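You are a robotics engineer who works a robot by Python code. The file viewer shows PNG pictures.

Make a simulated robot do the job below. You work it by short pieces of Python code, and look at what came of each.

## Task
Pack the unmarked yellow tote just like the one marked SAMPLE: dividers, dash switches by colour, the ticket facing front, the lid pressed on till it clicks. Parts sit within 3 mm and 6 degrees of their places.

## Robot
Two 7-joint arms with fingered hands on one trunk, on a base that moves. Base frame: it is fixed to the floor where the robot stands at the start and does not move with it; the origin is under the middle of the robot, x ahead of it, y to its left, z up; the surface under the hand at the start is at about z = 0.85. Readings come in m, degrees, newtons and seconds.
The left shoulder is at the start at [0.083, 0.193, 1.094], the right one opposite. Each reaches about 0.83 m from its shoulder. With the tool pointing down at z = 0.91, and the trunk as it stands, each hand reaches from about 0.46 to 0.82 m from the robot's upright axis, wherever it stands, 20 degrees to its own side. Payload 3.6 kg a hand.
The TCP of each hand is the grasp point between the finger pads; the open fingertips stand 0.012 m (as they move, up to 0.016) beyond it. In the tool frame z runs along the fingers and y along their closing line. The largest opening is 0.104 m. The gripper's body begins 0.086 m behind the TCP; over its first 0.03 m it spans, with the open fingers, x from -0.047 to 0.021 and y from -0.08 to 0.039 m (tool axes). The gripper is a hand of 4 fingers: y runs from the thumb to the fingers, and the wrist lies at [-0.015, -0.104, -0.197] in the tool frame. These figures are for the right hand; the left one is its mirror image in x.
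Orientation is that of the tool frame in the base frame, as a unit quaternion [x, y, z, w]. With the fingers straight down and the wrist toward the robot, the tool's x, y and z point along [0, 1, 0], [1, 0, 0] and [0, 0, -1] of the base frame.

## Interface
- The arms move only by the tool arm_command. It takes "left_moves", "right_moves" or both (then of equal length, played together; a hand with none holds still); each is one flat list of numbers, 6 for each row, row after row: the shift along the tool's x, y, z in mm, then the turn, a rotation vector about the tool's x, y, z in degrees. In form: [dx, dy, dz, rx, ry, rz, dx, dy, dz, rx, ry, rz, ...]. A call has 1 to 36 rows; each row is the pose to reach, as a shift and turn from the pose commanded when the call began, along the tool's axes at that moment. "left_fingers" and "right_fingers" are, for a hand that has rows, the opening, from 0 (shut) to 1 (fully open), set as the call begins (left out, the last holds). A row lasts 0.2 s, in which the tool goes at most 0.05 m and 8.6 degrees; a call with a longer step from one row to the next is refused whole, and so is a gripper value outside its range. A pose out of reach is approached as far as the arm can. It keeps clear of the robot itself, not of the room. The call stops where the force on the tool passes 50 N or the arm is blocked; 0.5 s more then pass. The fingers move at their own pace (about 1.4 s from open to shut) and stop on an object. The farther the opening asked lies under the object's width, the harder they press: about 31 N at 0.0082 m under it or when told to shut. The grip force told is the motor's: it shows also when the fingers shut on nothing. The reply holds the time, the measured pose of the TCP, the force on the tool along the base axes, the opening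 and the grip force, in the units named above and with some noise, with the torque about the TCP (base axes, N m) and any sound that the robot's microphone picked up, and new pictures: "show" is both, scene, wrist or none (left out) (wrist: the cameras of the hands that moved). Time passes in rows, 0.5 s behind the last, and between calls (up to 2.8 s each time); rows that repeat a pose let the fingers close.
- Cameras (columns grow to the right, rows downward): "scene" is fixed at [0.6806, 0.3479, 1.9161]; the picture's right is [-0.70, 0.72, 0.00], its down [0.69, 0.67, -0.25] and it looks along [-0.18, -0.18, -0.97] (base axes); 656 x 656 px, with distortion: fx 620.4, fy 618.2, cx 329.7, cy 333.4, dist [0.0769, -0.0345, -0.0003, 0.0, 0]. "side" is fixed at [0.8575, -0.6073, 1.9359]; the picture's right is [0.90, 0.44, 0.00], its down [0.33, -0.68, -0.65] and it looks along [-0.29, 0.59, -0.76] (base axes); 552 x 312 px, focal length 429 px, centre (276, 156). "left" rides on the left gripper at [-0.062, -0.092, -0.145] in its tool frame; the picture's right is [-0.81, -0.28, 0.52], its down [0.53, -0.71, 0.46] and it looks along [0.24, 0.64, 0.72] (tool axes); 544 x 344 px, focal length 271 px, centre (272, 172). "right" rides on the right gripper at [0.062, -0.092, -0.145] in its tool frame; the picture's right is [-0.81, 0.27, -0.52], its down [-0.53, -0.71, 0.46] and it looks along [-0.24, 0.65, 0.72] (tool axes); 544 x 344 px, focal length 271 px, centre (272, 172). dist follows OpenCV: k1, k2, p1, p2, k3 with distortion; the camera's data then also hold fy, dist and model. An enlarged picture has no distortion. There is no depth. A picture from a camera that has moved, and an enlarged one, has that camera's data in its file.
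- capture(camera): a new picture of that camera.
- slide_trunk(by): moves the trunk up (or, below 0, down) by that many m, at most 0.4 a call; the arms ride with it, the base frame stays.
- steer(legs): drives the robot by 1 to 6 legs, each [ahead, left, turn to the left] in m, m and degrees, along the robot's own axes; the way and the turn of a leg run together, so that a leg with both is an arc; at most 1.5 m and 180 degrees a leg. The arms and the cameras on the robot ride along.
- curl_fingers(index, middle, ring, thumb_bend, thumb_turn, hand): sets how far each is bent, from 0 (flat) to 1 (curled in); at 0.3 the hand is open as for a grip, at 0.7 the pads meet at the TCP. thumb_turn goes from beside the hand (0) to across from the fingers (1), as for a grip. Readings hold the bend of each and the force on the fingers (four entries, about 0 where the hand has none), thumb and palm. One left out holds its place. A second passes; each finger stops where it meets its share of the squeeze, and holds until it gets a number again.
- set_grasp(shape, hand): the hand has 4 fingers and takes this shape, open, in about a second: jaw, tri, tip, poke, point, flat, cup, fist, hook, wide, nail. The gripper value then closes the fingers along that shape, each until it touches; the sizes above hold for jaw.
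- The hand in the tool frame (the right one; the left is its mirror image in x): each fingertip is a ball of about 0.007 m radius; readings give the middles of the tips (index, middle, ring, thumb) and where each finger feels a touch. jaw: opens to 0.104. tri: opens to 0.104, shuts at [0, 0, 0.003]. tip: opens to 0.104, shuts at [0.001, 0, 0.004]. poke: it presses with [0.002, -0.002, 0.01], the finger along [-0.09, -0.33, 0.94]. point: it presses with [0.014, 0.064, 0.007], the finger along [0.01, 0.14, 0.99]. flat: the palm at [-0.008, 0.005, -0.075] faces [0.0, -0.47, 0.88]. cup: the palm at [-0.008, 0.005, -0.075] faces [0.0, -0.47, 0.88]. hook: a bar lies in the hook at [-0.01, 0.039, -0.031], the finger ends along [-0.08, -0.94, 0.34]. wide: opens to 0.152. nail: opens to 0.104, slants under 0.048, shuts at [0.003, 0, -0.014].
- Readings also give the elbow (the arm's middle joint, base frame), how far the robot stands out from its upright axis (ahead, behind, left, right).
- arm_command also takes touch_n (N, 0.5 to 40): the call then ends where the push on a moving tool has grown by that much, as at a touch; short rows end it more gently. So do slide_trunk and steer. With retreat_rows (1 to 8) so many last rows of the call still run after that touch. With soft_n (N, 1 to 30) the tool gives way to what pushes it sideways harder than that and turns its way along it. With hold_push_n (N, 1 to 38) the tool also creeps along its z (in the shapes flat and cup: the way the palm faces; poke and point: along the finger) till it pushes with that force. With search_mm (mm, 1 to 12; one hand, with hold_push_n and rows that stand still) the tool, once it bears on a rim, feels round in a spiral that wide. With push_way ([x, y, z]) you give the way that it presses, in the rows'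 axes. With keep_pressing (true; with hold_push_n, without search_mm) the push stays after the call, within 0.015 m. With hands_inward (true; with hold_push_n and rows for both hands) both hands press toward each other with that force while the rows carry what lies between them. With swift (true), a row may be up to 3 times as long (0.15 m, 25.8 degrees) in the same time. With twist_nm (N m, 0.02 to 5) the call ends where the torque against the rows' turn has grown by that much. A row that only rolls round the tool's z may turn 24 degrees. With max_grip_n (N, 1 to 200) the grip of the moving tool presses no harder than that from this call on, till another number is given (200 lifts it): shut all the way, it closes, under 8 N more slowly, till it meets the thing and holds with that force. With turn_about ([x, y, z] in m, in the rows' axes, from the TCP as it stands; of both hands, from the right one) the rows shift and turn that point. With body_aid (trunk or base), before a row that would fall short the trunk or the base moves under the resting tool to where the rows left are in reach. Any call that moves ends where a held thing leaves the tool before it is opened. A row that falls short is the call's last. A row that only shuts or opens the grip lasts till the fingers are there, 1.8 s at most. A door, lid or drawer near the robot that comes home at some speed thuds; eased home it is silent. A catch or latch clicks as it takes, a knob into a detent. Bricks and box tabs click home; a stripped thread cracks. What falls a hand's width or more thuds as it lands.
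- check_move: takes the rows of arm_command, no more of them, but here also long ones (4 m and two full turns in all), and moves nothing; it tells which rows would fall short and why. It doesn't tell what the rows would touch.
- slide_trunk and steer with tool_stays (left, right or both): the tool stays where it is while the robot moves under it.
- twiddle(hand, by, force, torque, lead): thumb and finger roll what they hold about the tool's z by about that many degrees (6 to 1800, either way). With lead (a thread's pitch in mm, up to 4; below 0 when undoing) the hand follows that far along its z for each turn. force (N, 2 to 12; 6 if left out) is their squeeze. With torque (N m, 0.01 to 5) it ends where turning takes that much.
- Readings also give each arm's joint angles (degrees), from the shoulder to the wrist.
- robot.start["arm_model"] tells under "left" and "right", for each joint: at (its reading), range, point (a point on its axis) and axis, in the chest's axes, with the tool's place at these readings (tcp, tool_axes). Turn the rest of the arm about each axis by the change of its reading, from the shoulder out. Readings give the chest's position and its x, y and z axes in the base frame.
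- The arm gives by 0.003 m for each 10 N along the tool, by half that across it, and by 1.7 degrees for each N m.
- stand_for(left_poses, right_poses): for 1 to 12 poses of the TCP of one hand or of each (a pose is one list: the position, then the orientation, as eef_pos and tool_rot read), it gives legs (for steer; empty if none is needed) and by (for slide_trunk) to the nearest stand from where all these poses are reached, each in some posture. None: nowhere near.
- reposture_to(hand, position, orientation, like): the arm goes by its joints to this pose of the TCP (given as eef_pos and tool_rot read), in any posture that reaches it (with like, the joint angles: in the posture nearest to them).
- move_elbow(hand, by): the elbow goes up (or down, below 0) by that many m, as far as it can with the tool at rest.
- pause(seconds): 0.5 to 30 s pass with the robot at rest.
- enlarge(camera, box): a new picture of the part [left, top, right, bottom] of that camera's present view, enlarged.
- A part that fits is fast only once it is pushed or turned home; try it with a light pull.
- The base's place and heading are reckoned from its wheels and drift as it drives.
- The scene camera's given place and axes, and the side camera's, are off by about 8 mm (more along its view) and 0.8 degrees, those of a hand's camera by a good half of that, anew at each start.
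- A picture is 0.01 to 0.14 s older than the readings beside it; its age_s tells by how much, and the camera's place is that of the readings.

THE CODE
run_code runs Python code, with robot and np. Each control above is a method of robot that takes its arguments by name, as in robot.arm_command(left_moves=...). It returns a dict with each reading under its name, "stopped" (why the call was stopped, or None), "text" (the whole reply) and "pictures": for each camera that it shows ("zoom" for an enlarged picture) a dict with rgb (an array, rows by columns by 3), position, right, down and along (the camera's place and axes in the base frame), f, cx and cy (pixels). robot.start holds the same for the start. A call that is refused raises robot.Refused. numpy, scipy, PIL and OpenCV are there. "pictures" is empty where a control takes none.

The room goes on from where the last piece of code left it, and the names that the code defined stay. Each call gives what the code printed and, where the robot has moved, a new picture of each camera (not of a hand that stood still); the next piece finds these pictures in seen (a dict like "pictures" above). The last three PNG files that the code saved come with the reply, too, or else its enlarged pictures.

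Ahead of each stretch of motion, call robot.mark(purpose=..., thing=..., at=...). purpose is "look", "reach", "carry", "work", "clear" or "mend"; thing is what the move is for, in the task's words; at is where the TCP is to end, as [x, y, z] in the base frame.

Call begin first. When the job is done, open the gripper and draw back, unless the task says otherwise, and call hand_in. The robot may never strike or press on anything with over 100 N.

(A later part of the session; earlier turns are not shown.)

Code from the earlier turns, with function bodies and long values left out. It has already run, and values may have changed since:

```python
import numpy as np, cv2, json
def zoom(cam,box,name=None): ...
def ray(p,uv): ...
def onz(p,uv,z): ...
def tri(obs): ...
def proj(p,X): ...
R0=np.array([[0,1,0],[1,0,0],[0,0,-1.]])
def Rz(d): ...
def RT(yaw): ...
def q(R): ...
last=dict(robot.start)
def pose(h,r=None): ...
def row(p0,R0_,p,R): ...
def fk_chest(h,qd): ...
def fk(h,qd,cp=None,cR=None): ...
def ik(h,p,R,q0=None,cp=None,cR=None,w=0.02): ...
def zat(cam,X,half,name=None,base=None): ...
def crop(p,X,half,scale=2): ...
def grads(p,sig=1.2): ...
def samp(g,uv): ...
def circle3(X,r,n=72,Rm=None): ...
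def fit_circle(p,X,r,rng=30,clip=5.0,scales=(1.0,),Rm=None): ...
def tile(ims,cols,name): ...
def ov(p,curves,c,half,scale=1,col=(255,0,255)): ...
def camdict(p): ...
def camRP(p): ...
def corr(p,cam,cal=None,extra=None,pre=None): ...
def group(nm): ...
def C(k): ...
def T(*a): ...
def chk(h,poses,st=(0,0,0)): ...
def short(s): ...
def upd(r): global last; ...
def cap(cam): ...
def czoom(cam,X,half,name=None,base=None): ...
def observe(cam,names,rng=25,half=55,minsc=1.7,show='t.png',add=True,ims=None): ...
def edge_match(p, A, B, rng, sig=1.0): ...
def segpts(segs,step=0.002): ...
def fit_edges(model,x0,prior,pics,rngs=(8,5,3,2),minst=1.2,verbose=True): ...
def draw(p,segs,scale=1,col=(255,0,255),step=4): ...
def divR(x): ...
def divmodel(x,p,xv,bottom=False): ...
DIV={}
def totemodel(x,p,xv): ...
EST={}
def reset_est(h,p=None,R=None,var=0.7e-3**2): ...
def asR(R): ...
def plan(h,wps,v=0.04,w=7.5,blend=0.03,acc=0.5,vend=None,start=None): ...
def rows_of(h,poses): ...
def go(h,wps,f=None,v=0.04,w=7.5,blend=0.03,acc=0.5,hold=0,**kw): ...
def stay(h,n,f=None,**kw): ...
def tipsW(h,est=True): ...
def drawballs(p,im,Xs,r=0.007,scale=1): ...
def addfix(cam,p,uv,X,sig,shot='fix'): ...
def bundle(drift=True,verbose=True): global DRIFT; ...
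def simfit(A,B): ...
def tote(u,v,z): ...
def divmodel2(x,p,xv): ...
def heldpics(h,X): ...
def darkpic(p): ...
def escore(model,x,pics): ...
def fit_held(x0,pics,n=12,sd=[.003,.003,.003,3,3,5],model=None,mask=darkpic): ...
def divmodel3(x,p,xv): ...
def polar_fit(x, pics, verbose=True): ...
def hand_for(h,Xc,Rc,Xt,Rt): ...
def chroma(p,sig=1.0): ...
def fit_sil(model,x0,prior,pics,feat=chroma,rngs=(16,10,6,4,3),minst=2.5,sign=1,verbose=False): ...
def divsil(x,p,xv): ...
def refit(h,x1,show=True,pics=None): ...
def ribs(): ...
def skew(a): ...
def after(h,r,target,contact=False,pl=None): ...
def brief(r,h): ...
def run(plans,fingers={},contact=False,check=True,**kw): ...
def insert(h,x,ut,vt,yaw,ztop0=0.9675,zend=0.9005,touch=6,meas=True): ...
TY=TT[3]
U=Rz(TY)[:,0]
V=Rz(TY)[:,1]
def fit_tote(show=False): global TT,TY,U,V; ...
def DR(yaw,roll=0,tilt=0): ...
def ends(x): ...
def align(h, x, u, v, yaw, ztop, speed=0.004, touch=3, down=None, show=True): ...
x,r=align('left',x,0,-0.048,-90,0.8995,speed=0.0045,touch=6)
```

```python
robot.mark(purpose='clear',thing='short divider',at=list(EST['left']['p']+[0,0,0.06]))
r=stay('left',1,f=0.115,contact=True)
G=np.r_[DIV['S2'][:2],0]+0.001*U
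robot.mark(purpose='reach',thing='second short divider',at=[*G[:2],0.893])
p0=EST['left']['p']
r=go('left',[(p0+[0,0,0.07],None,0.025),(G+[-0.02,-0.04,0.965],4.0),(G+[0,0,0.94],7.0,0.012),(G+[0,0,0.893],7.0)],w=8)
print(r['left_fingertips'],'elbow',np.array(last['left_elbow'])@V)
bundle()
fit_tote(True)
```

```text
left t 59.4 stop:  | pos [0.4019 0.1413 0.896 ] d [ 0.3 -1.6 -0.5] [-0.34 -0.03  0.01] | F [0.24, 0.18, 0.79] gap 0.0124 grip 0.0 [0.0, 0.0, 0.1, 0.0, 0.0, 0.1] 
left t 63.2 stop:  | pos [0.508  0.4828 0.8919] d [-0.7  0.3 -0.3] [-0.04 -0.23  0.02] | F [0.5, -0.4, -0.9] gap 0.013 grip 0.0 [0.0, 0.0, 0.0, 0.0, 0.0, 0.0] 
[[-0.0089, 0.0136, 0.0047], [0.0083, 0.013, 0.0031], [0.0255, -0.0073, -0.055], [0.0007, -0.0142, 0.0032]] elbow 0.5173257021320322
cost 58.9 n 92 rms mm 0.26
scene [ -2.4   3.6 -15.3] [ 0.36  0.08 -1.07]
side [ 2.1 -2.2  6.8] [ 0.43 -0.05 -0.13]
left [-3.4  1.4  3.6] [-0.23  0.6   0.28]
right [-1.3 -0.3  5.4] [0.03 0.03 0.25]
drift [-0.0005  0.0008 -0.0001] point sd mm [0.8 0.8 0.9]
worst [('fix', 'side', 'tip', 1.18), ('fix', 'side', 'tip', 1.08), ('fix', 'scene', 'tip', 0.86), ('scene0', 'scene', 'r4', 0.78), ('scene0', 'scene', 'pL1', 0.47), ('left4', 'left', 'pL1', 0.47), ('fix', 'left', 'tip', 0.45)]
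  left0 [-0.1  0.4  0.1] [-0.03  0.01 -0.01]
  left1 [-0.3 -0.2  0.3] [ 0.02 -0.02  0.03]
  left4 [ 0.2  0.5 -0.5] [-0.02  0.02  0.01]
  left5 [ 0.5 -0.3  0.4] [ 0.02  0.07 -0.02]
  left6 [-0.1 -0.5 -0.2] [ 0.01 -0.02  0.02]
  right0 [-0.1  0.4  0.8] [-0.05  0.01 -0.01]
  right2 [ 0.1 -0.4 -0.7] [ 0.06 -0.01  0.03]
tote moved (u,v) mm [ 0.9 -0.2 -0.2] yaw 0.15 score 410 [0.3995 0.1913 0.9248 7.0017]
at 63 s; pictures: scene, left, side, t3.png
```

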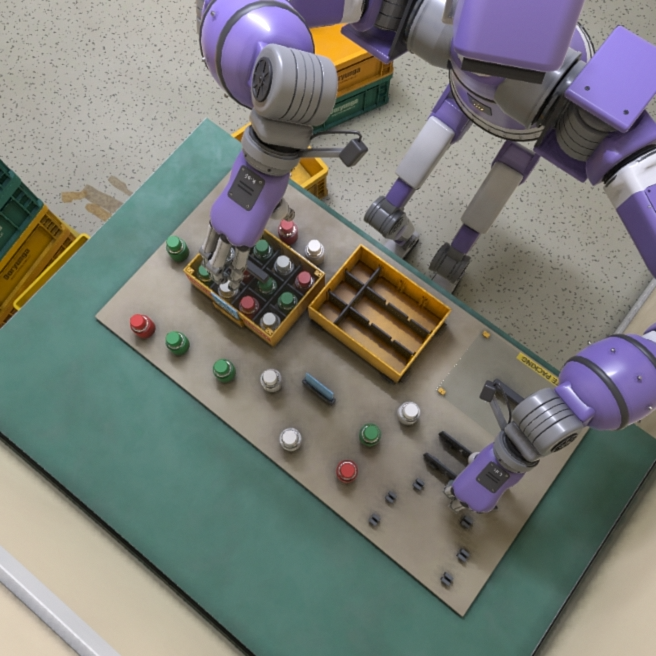

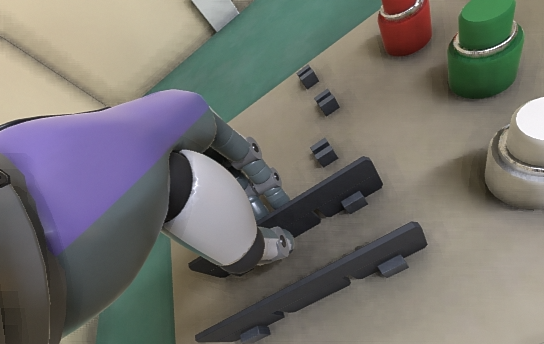

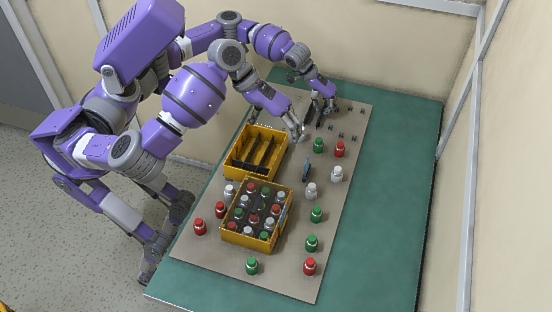

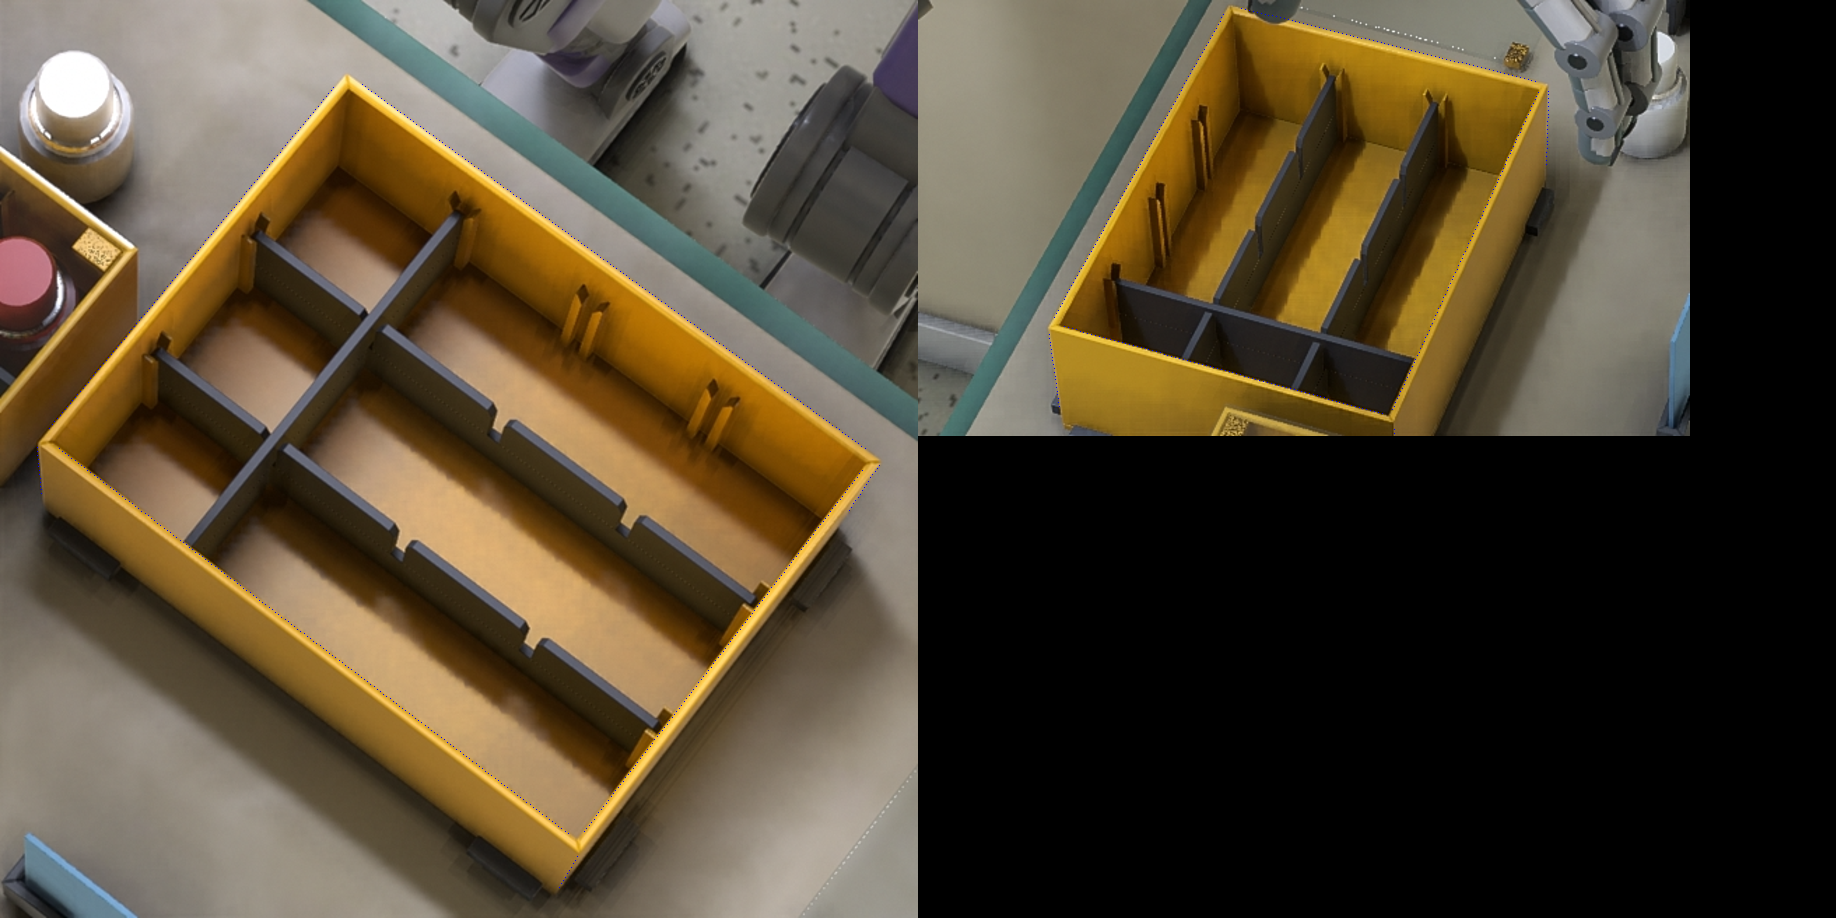

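```python
def fetch_short(v,grip=13):
    r=stay('left',1,f=0,max_grip_n=grip,contact=True)
    assert min(r['left_finger forces'][:2])>1.5
    G=EST['left']['p'].copy()
    tgt=tote(0,v-0.001,0.9645)
    robot.mark(purpose='carry',thing='short divider',at=list(tote(0,v,0.896)))
    mid=G+0.3*(tgt-G); mid[2]=0.988
    r=go('left',[(G+[0,0,0.075],None,0.025),(mid,TY-25),(tgt+[0.005,0.02,0.018],DR(-86,0,-3)@R0),(tgt,DR(-90,0,-3)@R0)],v=0.04,w=8)
    Rl=EST['left']['R']
    x0=np.r_[EST['left']['p']-0.001*Rl[:,1]+[0,0,0.007],TY-90,0,0,0.1400,0.003,0.040]
    x=refit('left',x0); ends(x); print(r['left_fingertips'],'elbow',np.array(last['left_elbow'])@V)
    return x
x=fetch_short(0)
```

```text
left t 64.3 stop:  | pos [0.5083 0.4841 0.892 ] d [-0.4  1.6 -0.2] [-0.12 -0.31  0.02] | F [-0.14, -0.16, 0.18] gap 0.0 grip 12.7 [4.3, 4.5, 0.0, 0.0, 9.0, 0.0] [[-0.0089, 0.0013, 0.0036], [0.0083, 0.002, 0.003], None, [0.0007, -0.0011, 0.0029]]
left t 67.8 stop:  | pos [0.3997 0.1889 0.9656] d [ 0.  -1.   0.5] [-0.3   0.14 -0.12] | F [-0.3, 0.4, -0.9] gap 0.0 grip 12.9 [6.2, 5.6, 0.0, 0.0, 11.9, 0.0] [[-0.0082, 0.002, 0.0028], [0.0092, 0.0021, 0.0028], None, [0.0006, -0.001, 0.0032]]
301 [  0.4005   0.1884   0.9722 -83.0622  -0.4717   0.762    0.1399   0.003    0.04    -0.0005  -0.0009  -0.0003] [(71, 72, 0.25), (111, 114, 0.13), (119, 120, 0.0)]
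301 [  0.4005   0.1884   0.9722 -83.062   -0.4709   0.7608   0.1399   0.003    0.04    -0.0005  -0.0009  -0.0003] [(71, 72, 0.24), (111, 114, 0.01), (119, 120, 0.01)]
301 [  0.4005   0.1884   0.9722 -83.0656  -0.4746   0.7588   0.1399   0.003    0.04    -0.0005  -0.0009  -0.0003] [(71, 72, 0.25), (111, 114, 0.24), (119, 120, 0.01)]
in tote [ 0.0007 -0.003   0.9722] yaw -90.06 [-0.4717  0.762 ]
bottom ends (u,v,z) [array([-66.6,  -2.4, 932.8]), array([ 67.3,  -2.6, 931.7])]
[[-0.0079, 0.0065, 0.0039], [0.0095, 0.0063, 0.0044], [0.0257, -0.0048, -0.0656], [-0.0001, -0.0064, 0.0034]] elbow 0.4665822985867579
at 68 s; pictures: scene, left, side, t2.png
```

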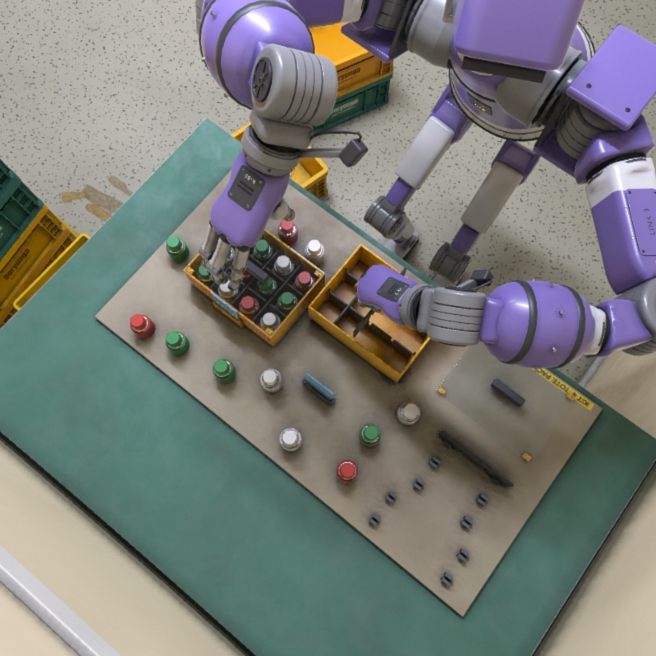

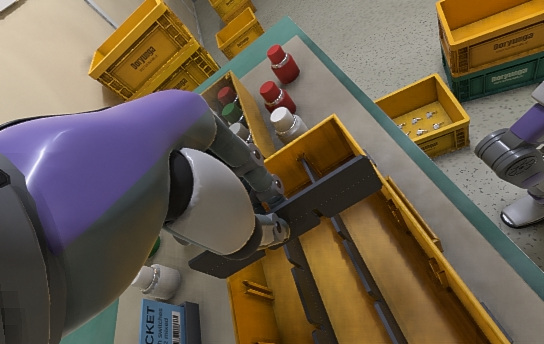

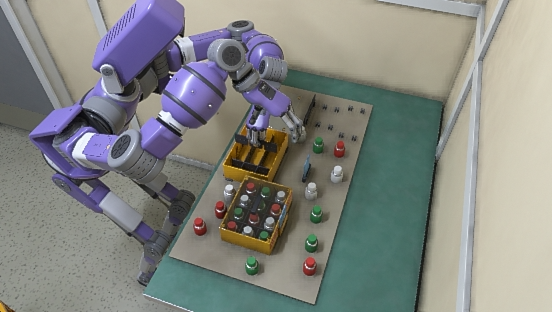

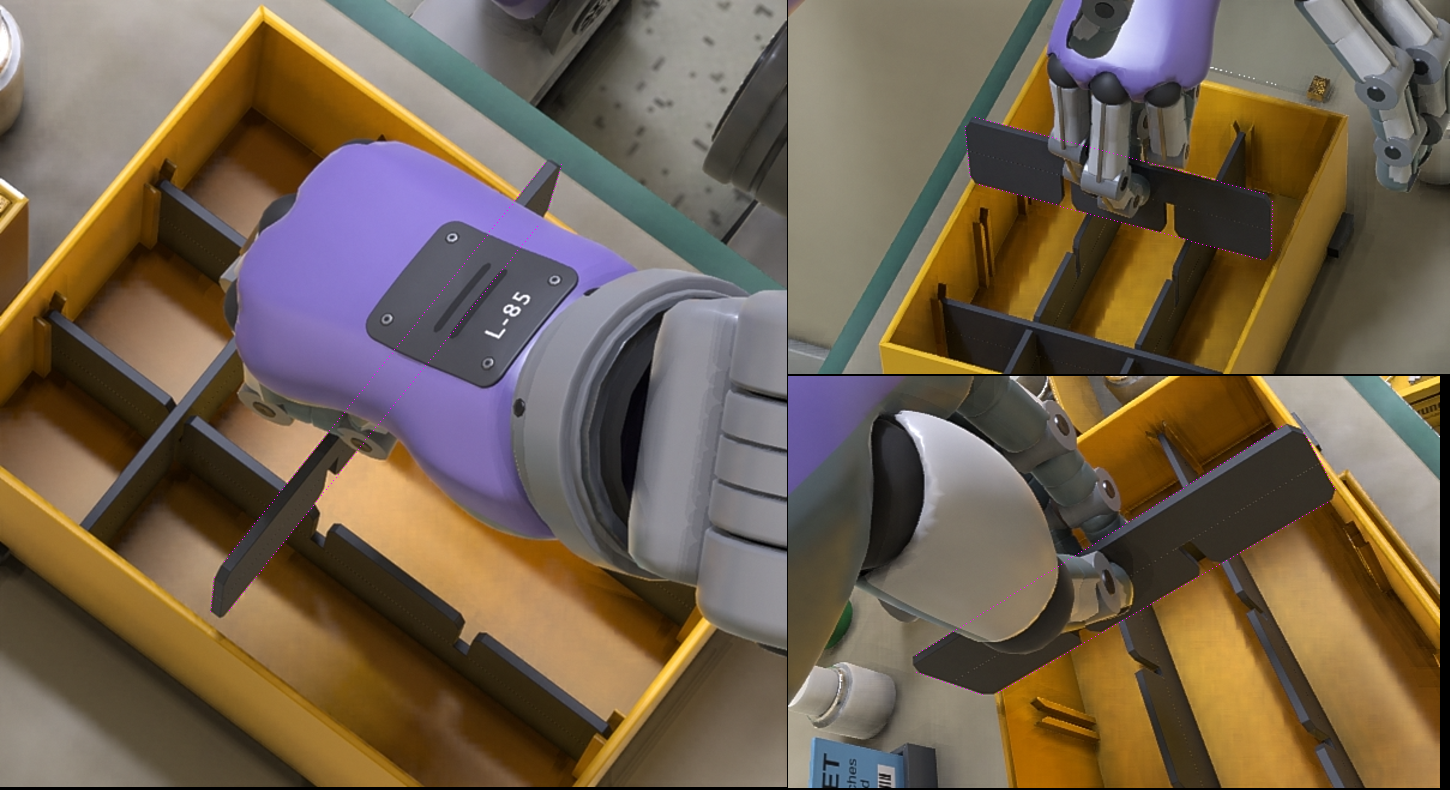

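```python
def seat_short(x,v):
    x,r=align('left',x,0,v,-90,0.9505,show=False)
    Rm=divR(x); dv=[(x[:3]+Rm@np.array([0,e*0.067,-0.04])-tote(0,v,0))@V for e in(-1,1)]
    if r['stopped'] or max(np.abs(dv))>0.0022: print('CHECK',dv); refit('left',x[:9]); return x,False
    x,r=align('left',x,0,v,-90,0.8995,speed=0.0045,touch=6)
    return x,True
x,ok=seat_short(x,0)
```

```text
left t 70.0 stop: stopped in row 7 (left hand): the force on the tool changed by as much | pos [0.3985 0.1924 0.946 ] d [-0.1 -0.2 -0. ] [-0.12 -0.01  0.06] | F [-2.0, -0.1, 1.6] gap 0.001 grip 13.2 [5.2, 7.1, 0.0, 0.0, 12.0, 0.0] [[-0.0086, 0.0022, 0.0032], [0.01, 0.0023, 0.0031], None, [-0.0006, -0.0008, 0.0034]]
292 [  0.3975   0.1933   0.9523 -82.522    6.2426  -1.1117   0.1399   0.003    0.04    -0.0003  -0.0002   0.0003] [(66, 70, 0.22), (120, 123, 0.01), (106, 107, -0.0)]
292 [  0.3975   0.1933   0.9523 -82.525    6.2487  -1.1177   0.1399   0.003    0.04    -0.0003  -0.0002   0.0004] [(67, 70, 0.22), (119, 122, -0.01), (106, 107, 0.01)]
292 [  0.3975   0.1933   0.9523 -82.5251   6.2468  -1.111    0.1399   0.003    0.04    -0.0003  -0.0002   0.0004] [(66, 70, 0.23), (120, 123, 0.01), (106, 107, 0.02)]
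in tote [-0.0017  0.0022  0.9523] yaw -89.52 [ 6.2426 -1.1117]
bottom ends (u,v,z) [array([-63.9,   0.8, 905.3]), array([ 69.2,   2.2, 919.8])]
CHECK [np.float64(0.0007680085294728251), np.float64(0.002157977424205035)]
296 [  0.3975   0.1933   0.9523 -82.5302   6.2566  -1.0902   0.1399   0.003    0.04    -0.0003  -0.0002   0.0004] [(67, 69, 0.24), (123, 125, -0.01), (106, 107, 0.0)]
295 [  0.3975   0.1933   0.9523 -82.5282   6.2546  -1.1033   0.1399   0.003    0.04    -0.0004  -0.0002   0.0004] [(67, 69, 0.23), (122, 124, 0.01), (106, 107, 0.0)]
295 [  0.3975   0.1933   0.9523 -82.5269   6.2558  -1.1001   0.1399   0.003    0.04    -0.0004  -0.0002   0.0004] [(67, 69, 0.23), (122, 124, 0.01), (106, 107, -0.0)]
in tote [-0.0017  0.0022  0.9523] yaw -89.53 [ 6.2566 -1.0902]
at 70 s; pictures: scene, left, side, t2.png
```

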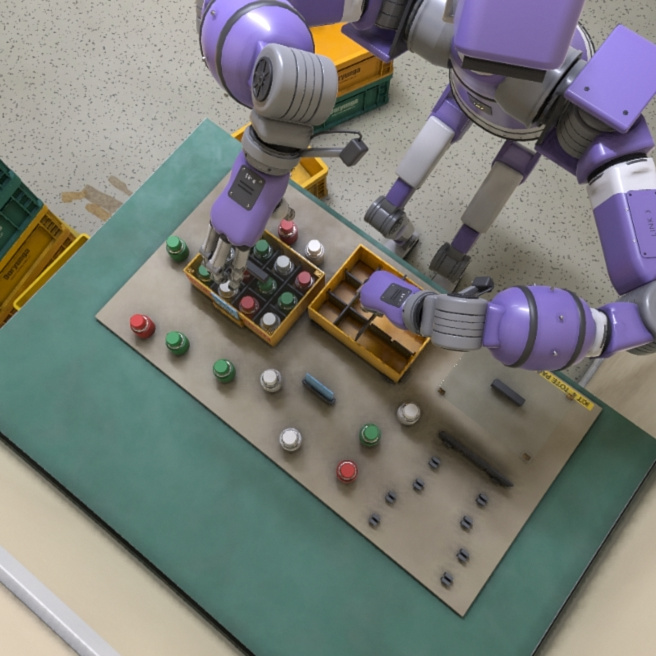

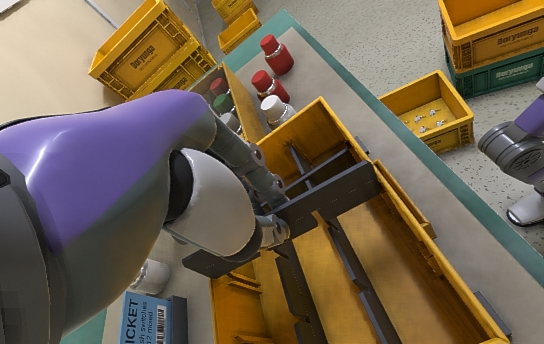

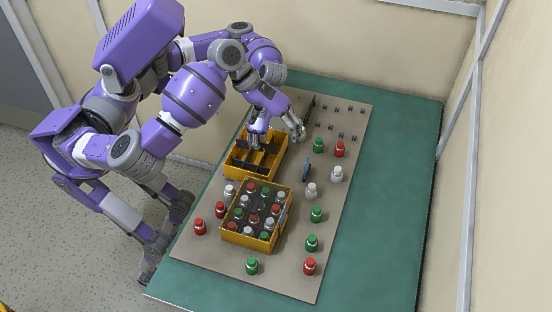

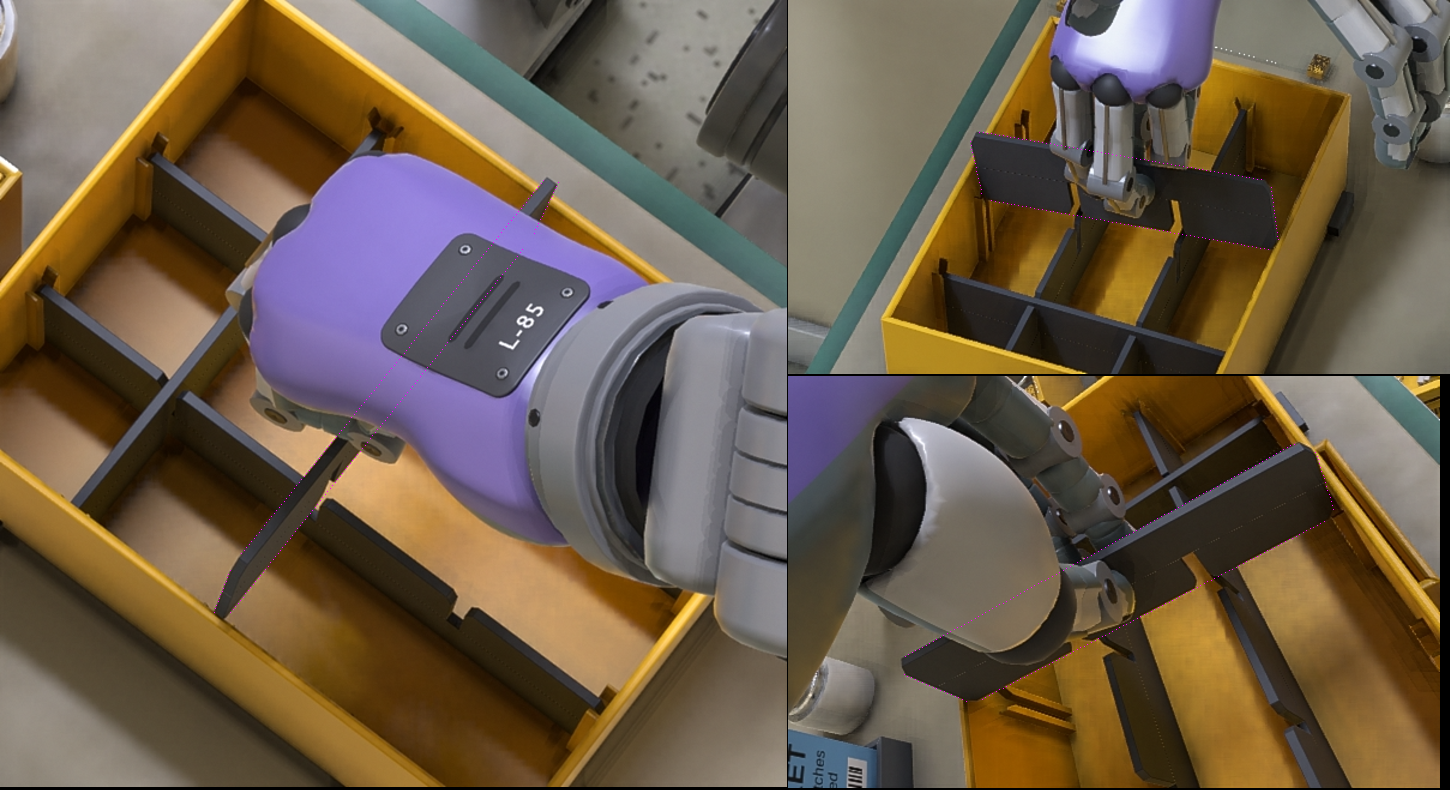

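```python
robot.mark(purpose='mend',thing='second short divider',at=list(tote(0,0,0.945)))
pa,Ra=hand_for('left',x[:3],divR(x),tote(-0.0015,0.001,0.953),DR(-90,3,0))
pb,Rb=hand_for('left',x[:3],divR(x),tote(-0.0005,0.0,0.951),DR(-90,0.8,0))
r=run({'left':plan('left',[(pa,Ra,0.001),(pb,Rb)],v=0.004,w=1.8,acc=2)},touch_n=4)
x=refit('left',np.r_[tote(0,0,0.951),TY-90,0,0,x[6:9]]); ends(x)
```

```text
left t 71.1 stop:  | pos [0.4009 0.1902 0.9442] d [ 1.  -0.3 -0.3] [-0.37 -0.14  0.18] | F [-1.6, -0.4, 0.6] gap 0.0 grip 12.5 [6.1, 5.6, 0.0, 0.1, 11.7, 0.0] [[-0.0089, 0.0012, 0.0041], [0.0106, 0.002, 0.0031], None, [0.0006, -0.0028, 0.0033]]
305 [  0.4016   0.1903   0.9508 -84.2589  -3.1736   0.9389   0.1399   0.003    0.04    -0.0009  -0.0008   0.0004] [(72, 72, 0.01), (115, 120, 0.01), (118, 119, 0.01)]
305 [  0.4016   0.1903   0.9508 -84.2569  -3.1708   0.9254   0.1399   0.003    0.04    -0.0009  -0.0008   0.0004] [(72, 72, -0.0), (115, 120, 0.02), (118, 119, 0.02)]
305 [  0.4016   0.1903   0.9507 -84.2604  -3.1796   0.9376   0.1399   0.003    0.04    -0.0009  -0.0008   0.0004] [(72, 72, 0.0), (115, 120, 0.01), (118, 119, 0.01)]
in tote [ 0.0019 -0.0012  0.9508] yaw -91.26 [-3.1736  0.9389]
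bottom ends (u,v,z) [array([-67.1,   0.9, 914.6]), array([ 66.6,  -1.9, 907.2])]
at 71 s; pictures: scene, left, side, t2.png
```

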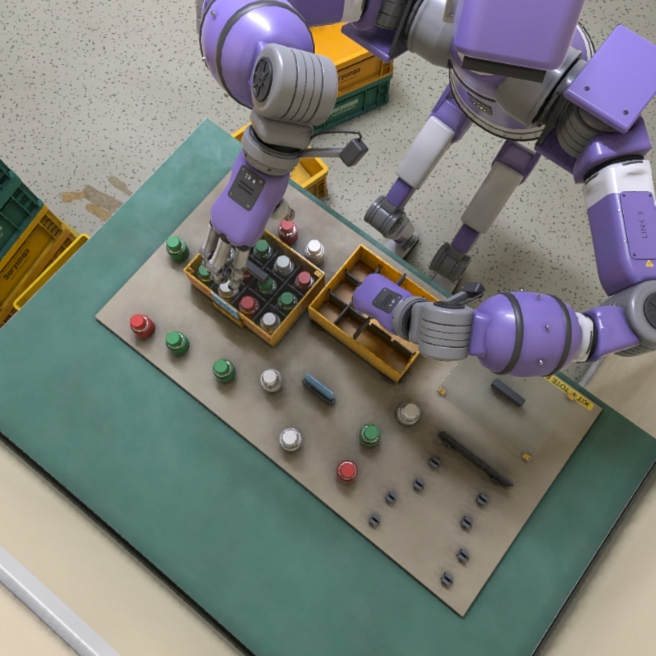

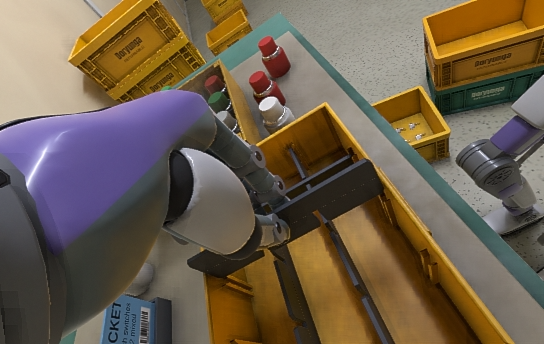

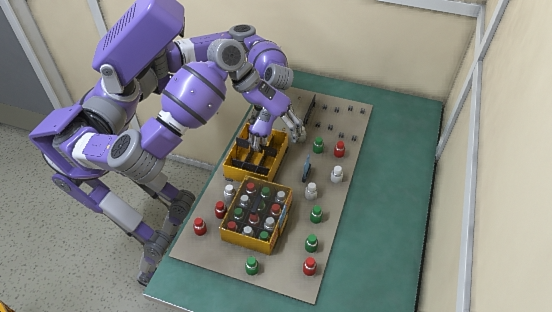

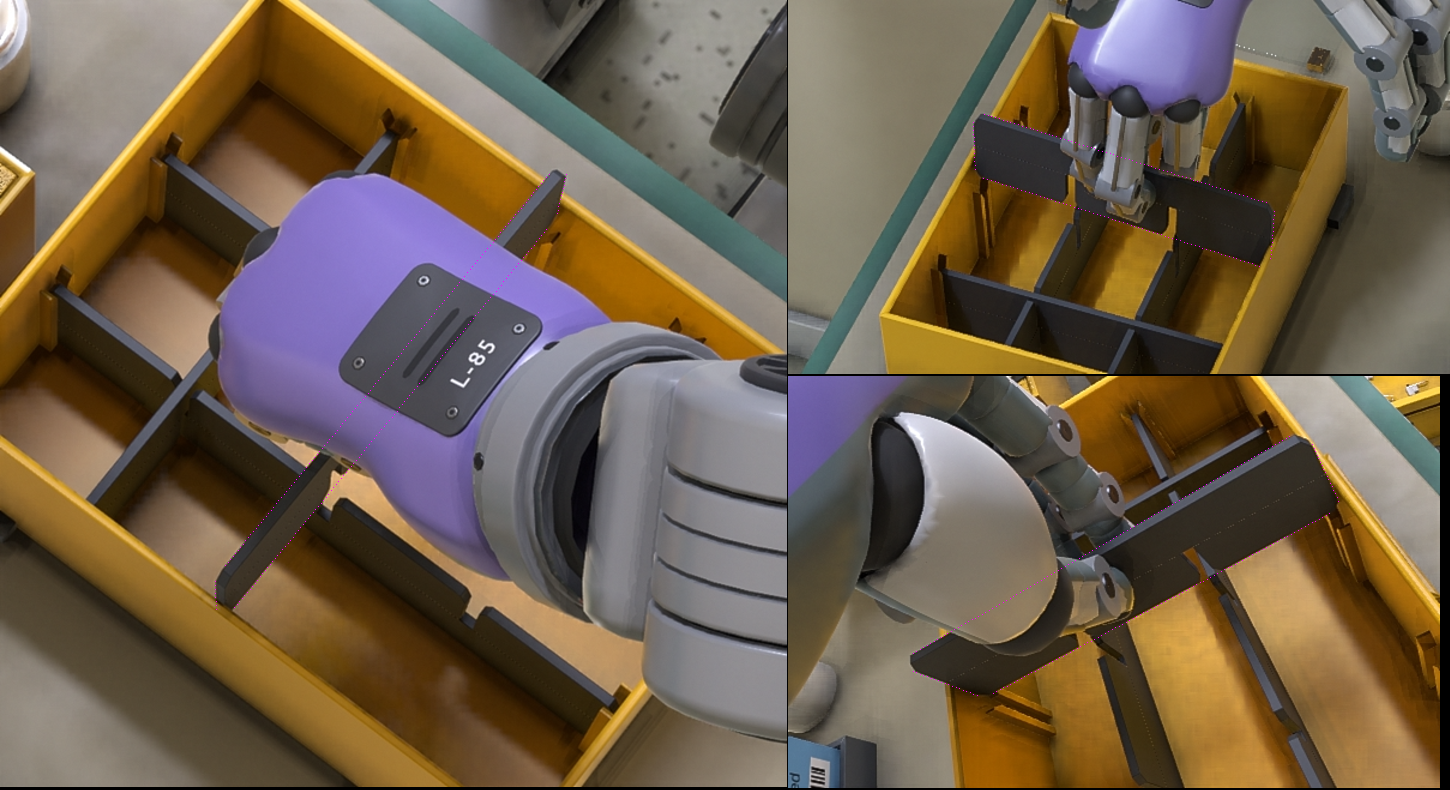

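```python
x,ok=seat_short(x,0)
```

```text
left t 72.0 stop:  | pos [0.3998 0.1908 0.9438] d [ 1.2 -0.4 -0.2] [ 0.2  -0.06 -0.04] | F [0.1, 0.1, 0.4] gap 0.0 grip 12.9 [6.3, 5.6, 0.0, 0.1, 12.0, 0.1] [[-0.01, 0.002, 0.0028], [0.0105, 0.0025, 0.0042], None, [0.0021, -0.0022, 0.0031]]
303 [  0.3996   0.1918   0.9495 -84.2849  -0.51     0.1651   0.1398   0.003    0.04    -0.0002  -0.0007  -0.    ] [(67, 69, 0.03), (121, 125, -0.0), (115, 116, 0.01)]
303 [  0.3996   0.1918   0.9495 -84.2831  -0.5131   0.1611   0.1398   0.003    0.04    -0.0002  -0.0007  -0.    ] [(68, 69, 0.01), (120, 124, 0.0), (115, 116, 0.01)]
303 [  0.3996   0.1918   0.9495 -84.2866  -0.5141   0.1627   0.1398   0.003    0.0399  -0.0002  -0.0007  -0.    ] [(68, 69, 0.01), (120, 124, 0.01), (115, 116, 0.02)]
in tote [0.0002 0.0005 0.9495] yaw -91.29 [-0.51    0.1651]
bottom ends (u,v,z) [array([-67.1,   2.1, 910.1]), array([ 66.7,  -0.9, 909. ])]
left t 74.8 stop:  | pos [0.3996 0.1926 0.8945] d [1.1 1.9 0.5] [ 0.02 -0.21 -0.26] | F [0.1, -1.0, 2.6] gap 0.0 grip 12.5 [5.7, 7.4, 0.0, 0.0, 12.5, 0.0] [[-0.0064, 0.0006, 0.0032], [0.0084, 0.0022, 0.003], None, [0.0008, -0.001, 0.0024]]
221 [  0.4024   0.1923   0.9027 -82.8945  -0.0605  -0.0825   0.1398   0.003    0.0399   0.0007  -0.0009   0.0005] [(52, 53, -0.09), (91, 95, 0.01), (78, 78, 0.06)]
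221 [  0.4024   0.1923   0.9027 -82.896   -0.0614  -0.0698   0.1398   0.003    0.0399   0.0007  -0.0009   0.0005] [(52, 53, -0.11), (91, 95, 0.01), (78, 78, 0.04)]
221 [  0.4024   0.1923   0.9027 -82.8983  -0.0617  -0.0689   0.1398   0.003    0.0399   0.0007  -0.0009   0.0005] [(52, 53, -0.08), (91, 95, 0.01), (78, 78, 0.04)]
in tote [0.003  0.0007 0.9027] yaw -89.9 [-0.0605 -0.0825]
bottom ends (u,v,z) [array([-64. ,   0.5, 862.8]), array([ 69.8,   0.7, 862.7])]
at 75 s; pictures: scene, left, side, t2.png
```

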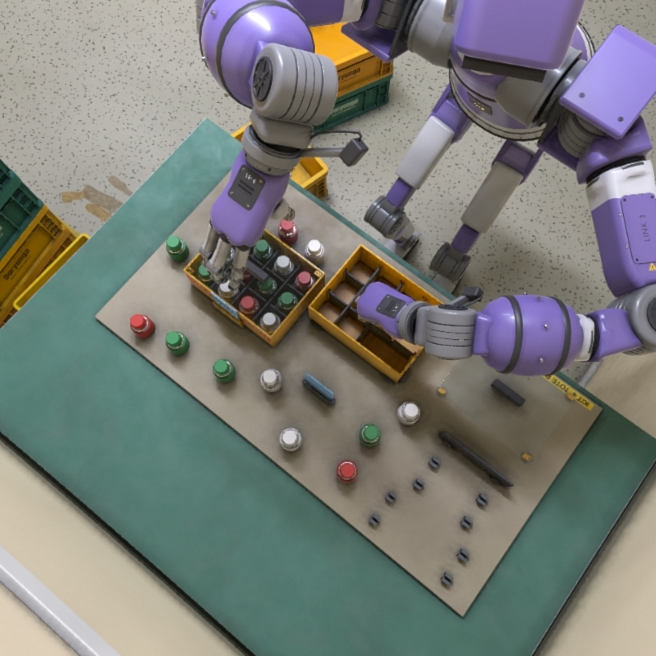

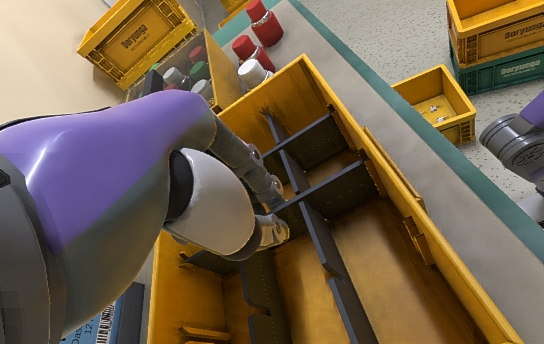

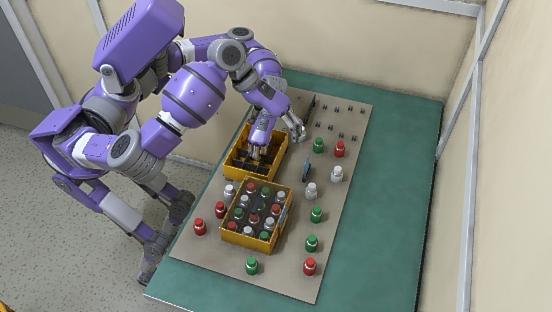

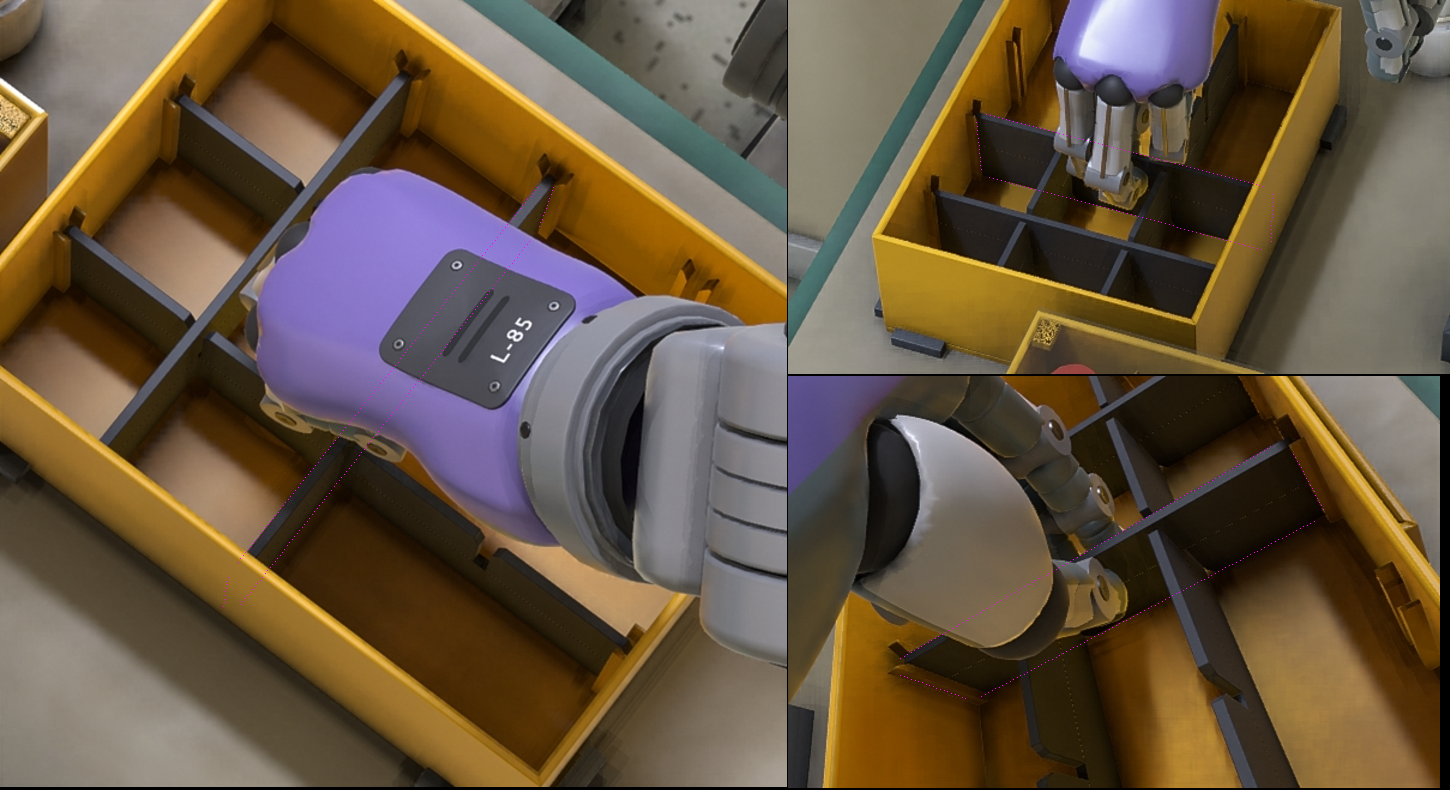

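```python
robot.mark(purpose='clear',thing='second short divider',at=list(EST['left']['p']+[0,0,0.06]))
r=stay('left',1,f=0.12,contact=True)
G=np.r_[DIV['S3'][:2],0]+0.0007*U
robot.mark(purpose='reach',thing='third short divider',at=[*G[:2],0.893])
p0=EST['left']['p']
r=go('left',[(p0+[0,0,0.07],None,0.025),(G+[-0.012,-0.035,0.965],4.0),(G+[0,0,0.94],7.0,0.012),(G+[0,0,0.893],7.0)],w=8)
print(r['left_fingertips'],'elbow',np.array(last['left_elbow'])@V,last['stands out'])
fit_tote()
assert max(r['left_finger forces'])<0.5 and not r['stopped']
x=fetch_short(0.048)
```

```text
left t 76.2 stop:  | pos [0.3983 0.1927 0.894 ] d [-0.2  2.  -0. ] [ 0.12  0.03 -0.16] | F [-0.24, -0.19, 1.28] gap 0.0133 grip 0.1 [0.0, 0.1, 0.0, 0.0, 0.1, 0.0] 
left t 80.0 stop:  | pos [0.4661 0.4746 0.8916] d [ 1.1 -1.6 -0.8] [-0.1  -0.01  0.03] | F [-0.3, 0.6, -0.8] gap 0.0134 grip 0.0 [0.0, 0.0, 0.0, 0.0, 0.1, 0.0] 
[[-0.0075, 0.0132, 0.0026], [0.0078, 0.0132, 0.0044], [0.0253, -0.007, -0.0553], [-0.0009, -0.0139, 0.0037]] elbow 0.5334892342182371 [0.656, 0.278, 0.549, 0.348]
tote moved (u,v) mm [ 0.   0.1 -0.2] yaw 0.0 score 413 [0.3995 0.1914 0.9248 7.0066]
left t 81.1 stop:  | pos [0.4663 0.4746 0.892 ] d [ 1.3 -1.6 -0.4] [-0.09 -0.17  0.03] | F [-0.15, 0.03, 0.15] gap 0.0001 grip 12.6 [1.1, 2.3, 0.0, 0.1, 3.3, 0.0] [[-0.0087, -0.0009, 0.0042], [0.0079, 0.0003, 0.0042], None, [0.0005, -0.0033, 0.0033]]
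Traceback (most recent call last):
  File "code62", line 11, in <module>
    x=fetch_short(0.048)
  File "code58", line 4, in fetch_short
    assert min(r['left_finger forces'][:2])>1.5
           ^^^^^^^^^^^^^^^^^^^^^^^^^^^^^^^^^^^^
AssertionError
at 81 s; pictures: scene, left, side, 967_zoom.png, 969_zoom.png
```

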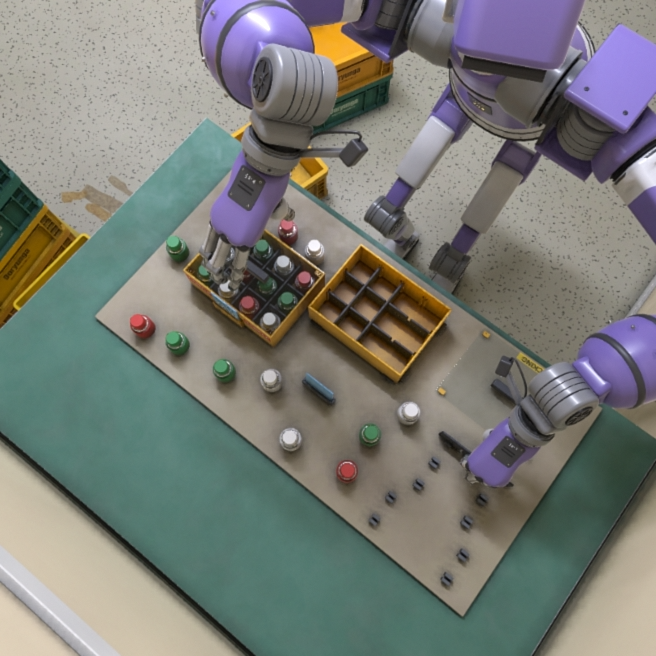

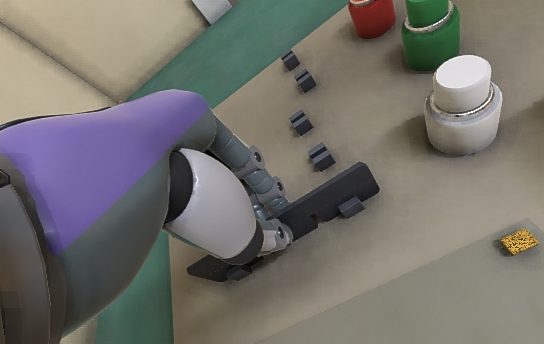

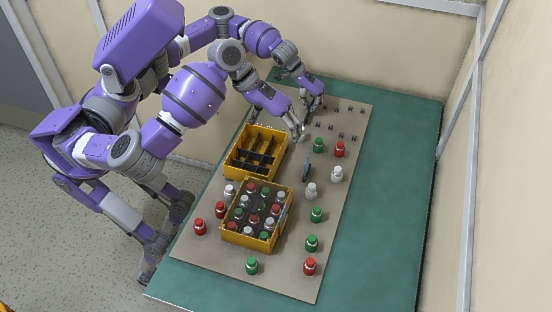

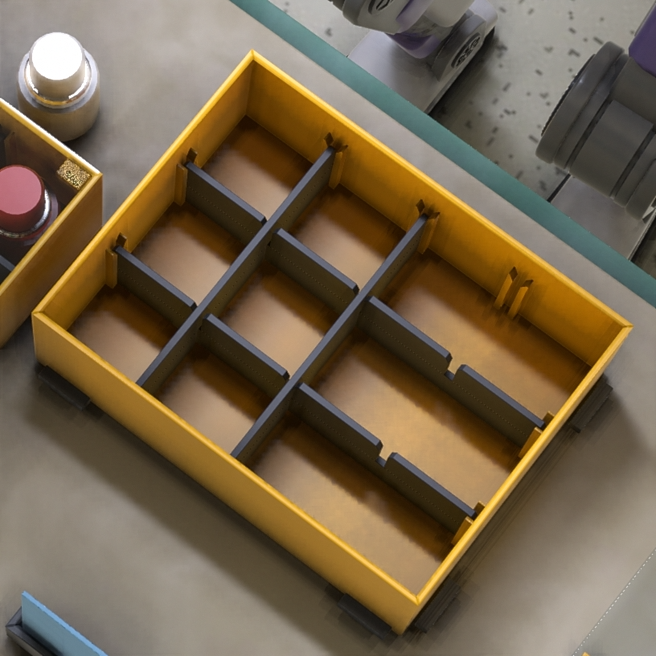

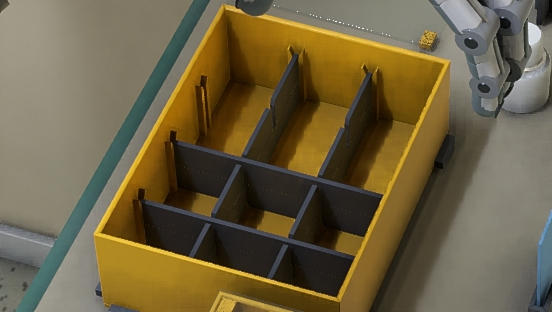

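```python
v=0.048
G=EST['left']['p'].copy()
tgt=tote(0,v+0.0005,0.9625)
robot.mark(purpose='carry',thing='third short divider',at=list(tote(0,v,0.896)))
mid=G+0.3*(tgt-G); mid[2]=0.985
r=go('left',[(G+[0,0,0.075],None,0.025),(mid,TY-25),(tgt+[0.004,0.015,0.018],DR(-86,0,-3)@R0),(tgt,DR(-90,0,-3.5)@R0)],v=0.04,w=8)
Rl=EST['left']['R']
x0=np.r_[EST['left']['p']-0.001*Rl[:,1]+[0,0,0.007],TY-90,0,0,0.1400,0.003,0.040]
x=refit('left',x0); ends(x); print(r['left_fingertips'],'elbow',np.array(last['left_elbow'])@V)
```

```text
left t 84.6 stop:  | pos [0.3937 0.2406 0.9624] d [ 0.1  0.8 -0.1] [0.16 0.   0.2 ] | F [-0.1, -0.6, -0.4] gap 0.0001 grip 13.2 [5.5, 6.7, 0.1, 0.0, 12.1, 0.0] [[-0.0086, 0.0012, 0.0021], [0.0088, -0.0002, 0.0043], None, [-0.0006, -0.0018, 0.0032]]
308 [  0.397    0.2411   0.9692 -79.2058   0.0498   0.4464   0.1399   0.003    0.0399  -0.      -0.001   -0.0005] [(68, 72, 0.23), (127, 130, 0.25), (113, 113, 0.24)]
308 [  0.397    0.2411   0.9692 -79.2093   0.0552   0.4518   0.1399   0.003    0.0399  -0.      -0.001   -0.0005] [(68, 72, 0.22), (127, 130, 0.24), (113, 113, 0.21)]
307 [  0.397    0.2411   0.9693 -79.1981   0.053    0.4585   0.1399   0.003    0.0399  -0.      -0.001   -0.0005] [(68, 73, 0.22), (127, 130, 0.25), (112, 112, 0.24)]
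in tote [0.0036 0.0497 0.9692] yaw -86.21 [0.0498 0.4464]
bottom ends (u,v,z) [array([-63.2,  45.6, 929.2]), array([ 70.4,  54.4, 929.4])]
[[-0.0081, 0.0061, 0.0033], [0.0093, 0.0052, 0.0045], [0.0249, -0.005, -0.0665], [-0.0005, -0.0071, 0.0019]] elbow 0.489522744467497
at 85 s; pictures: scene, left, side, t2.png
```

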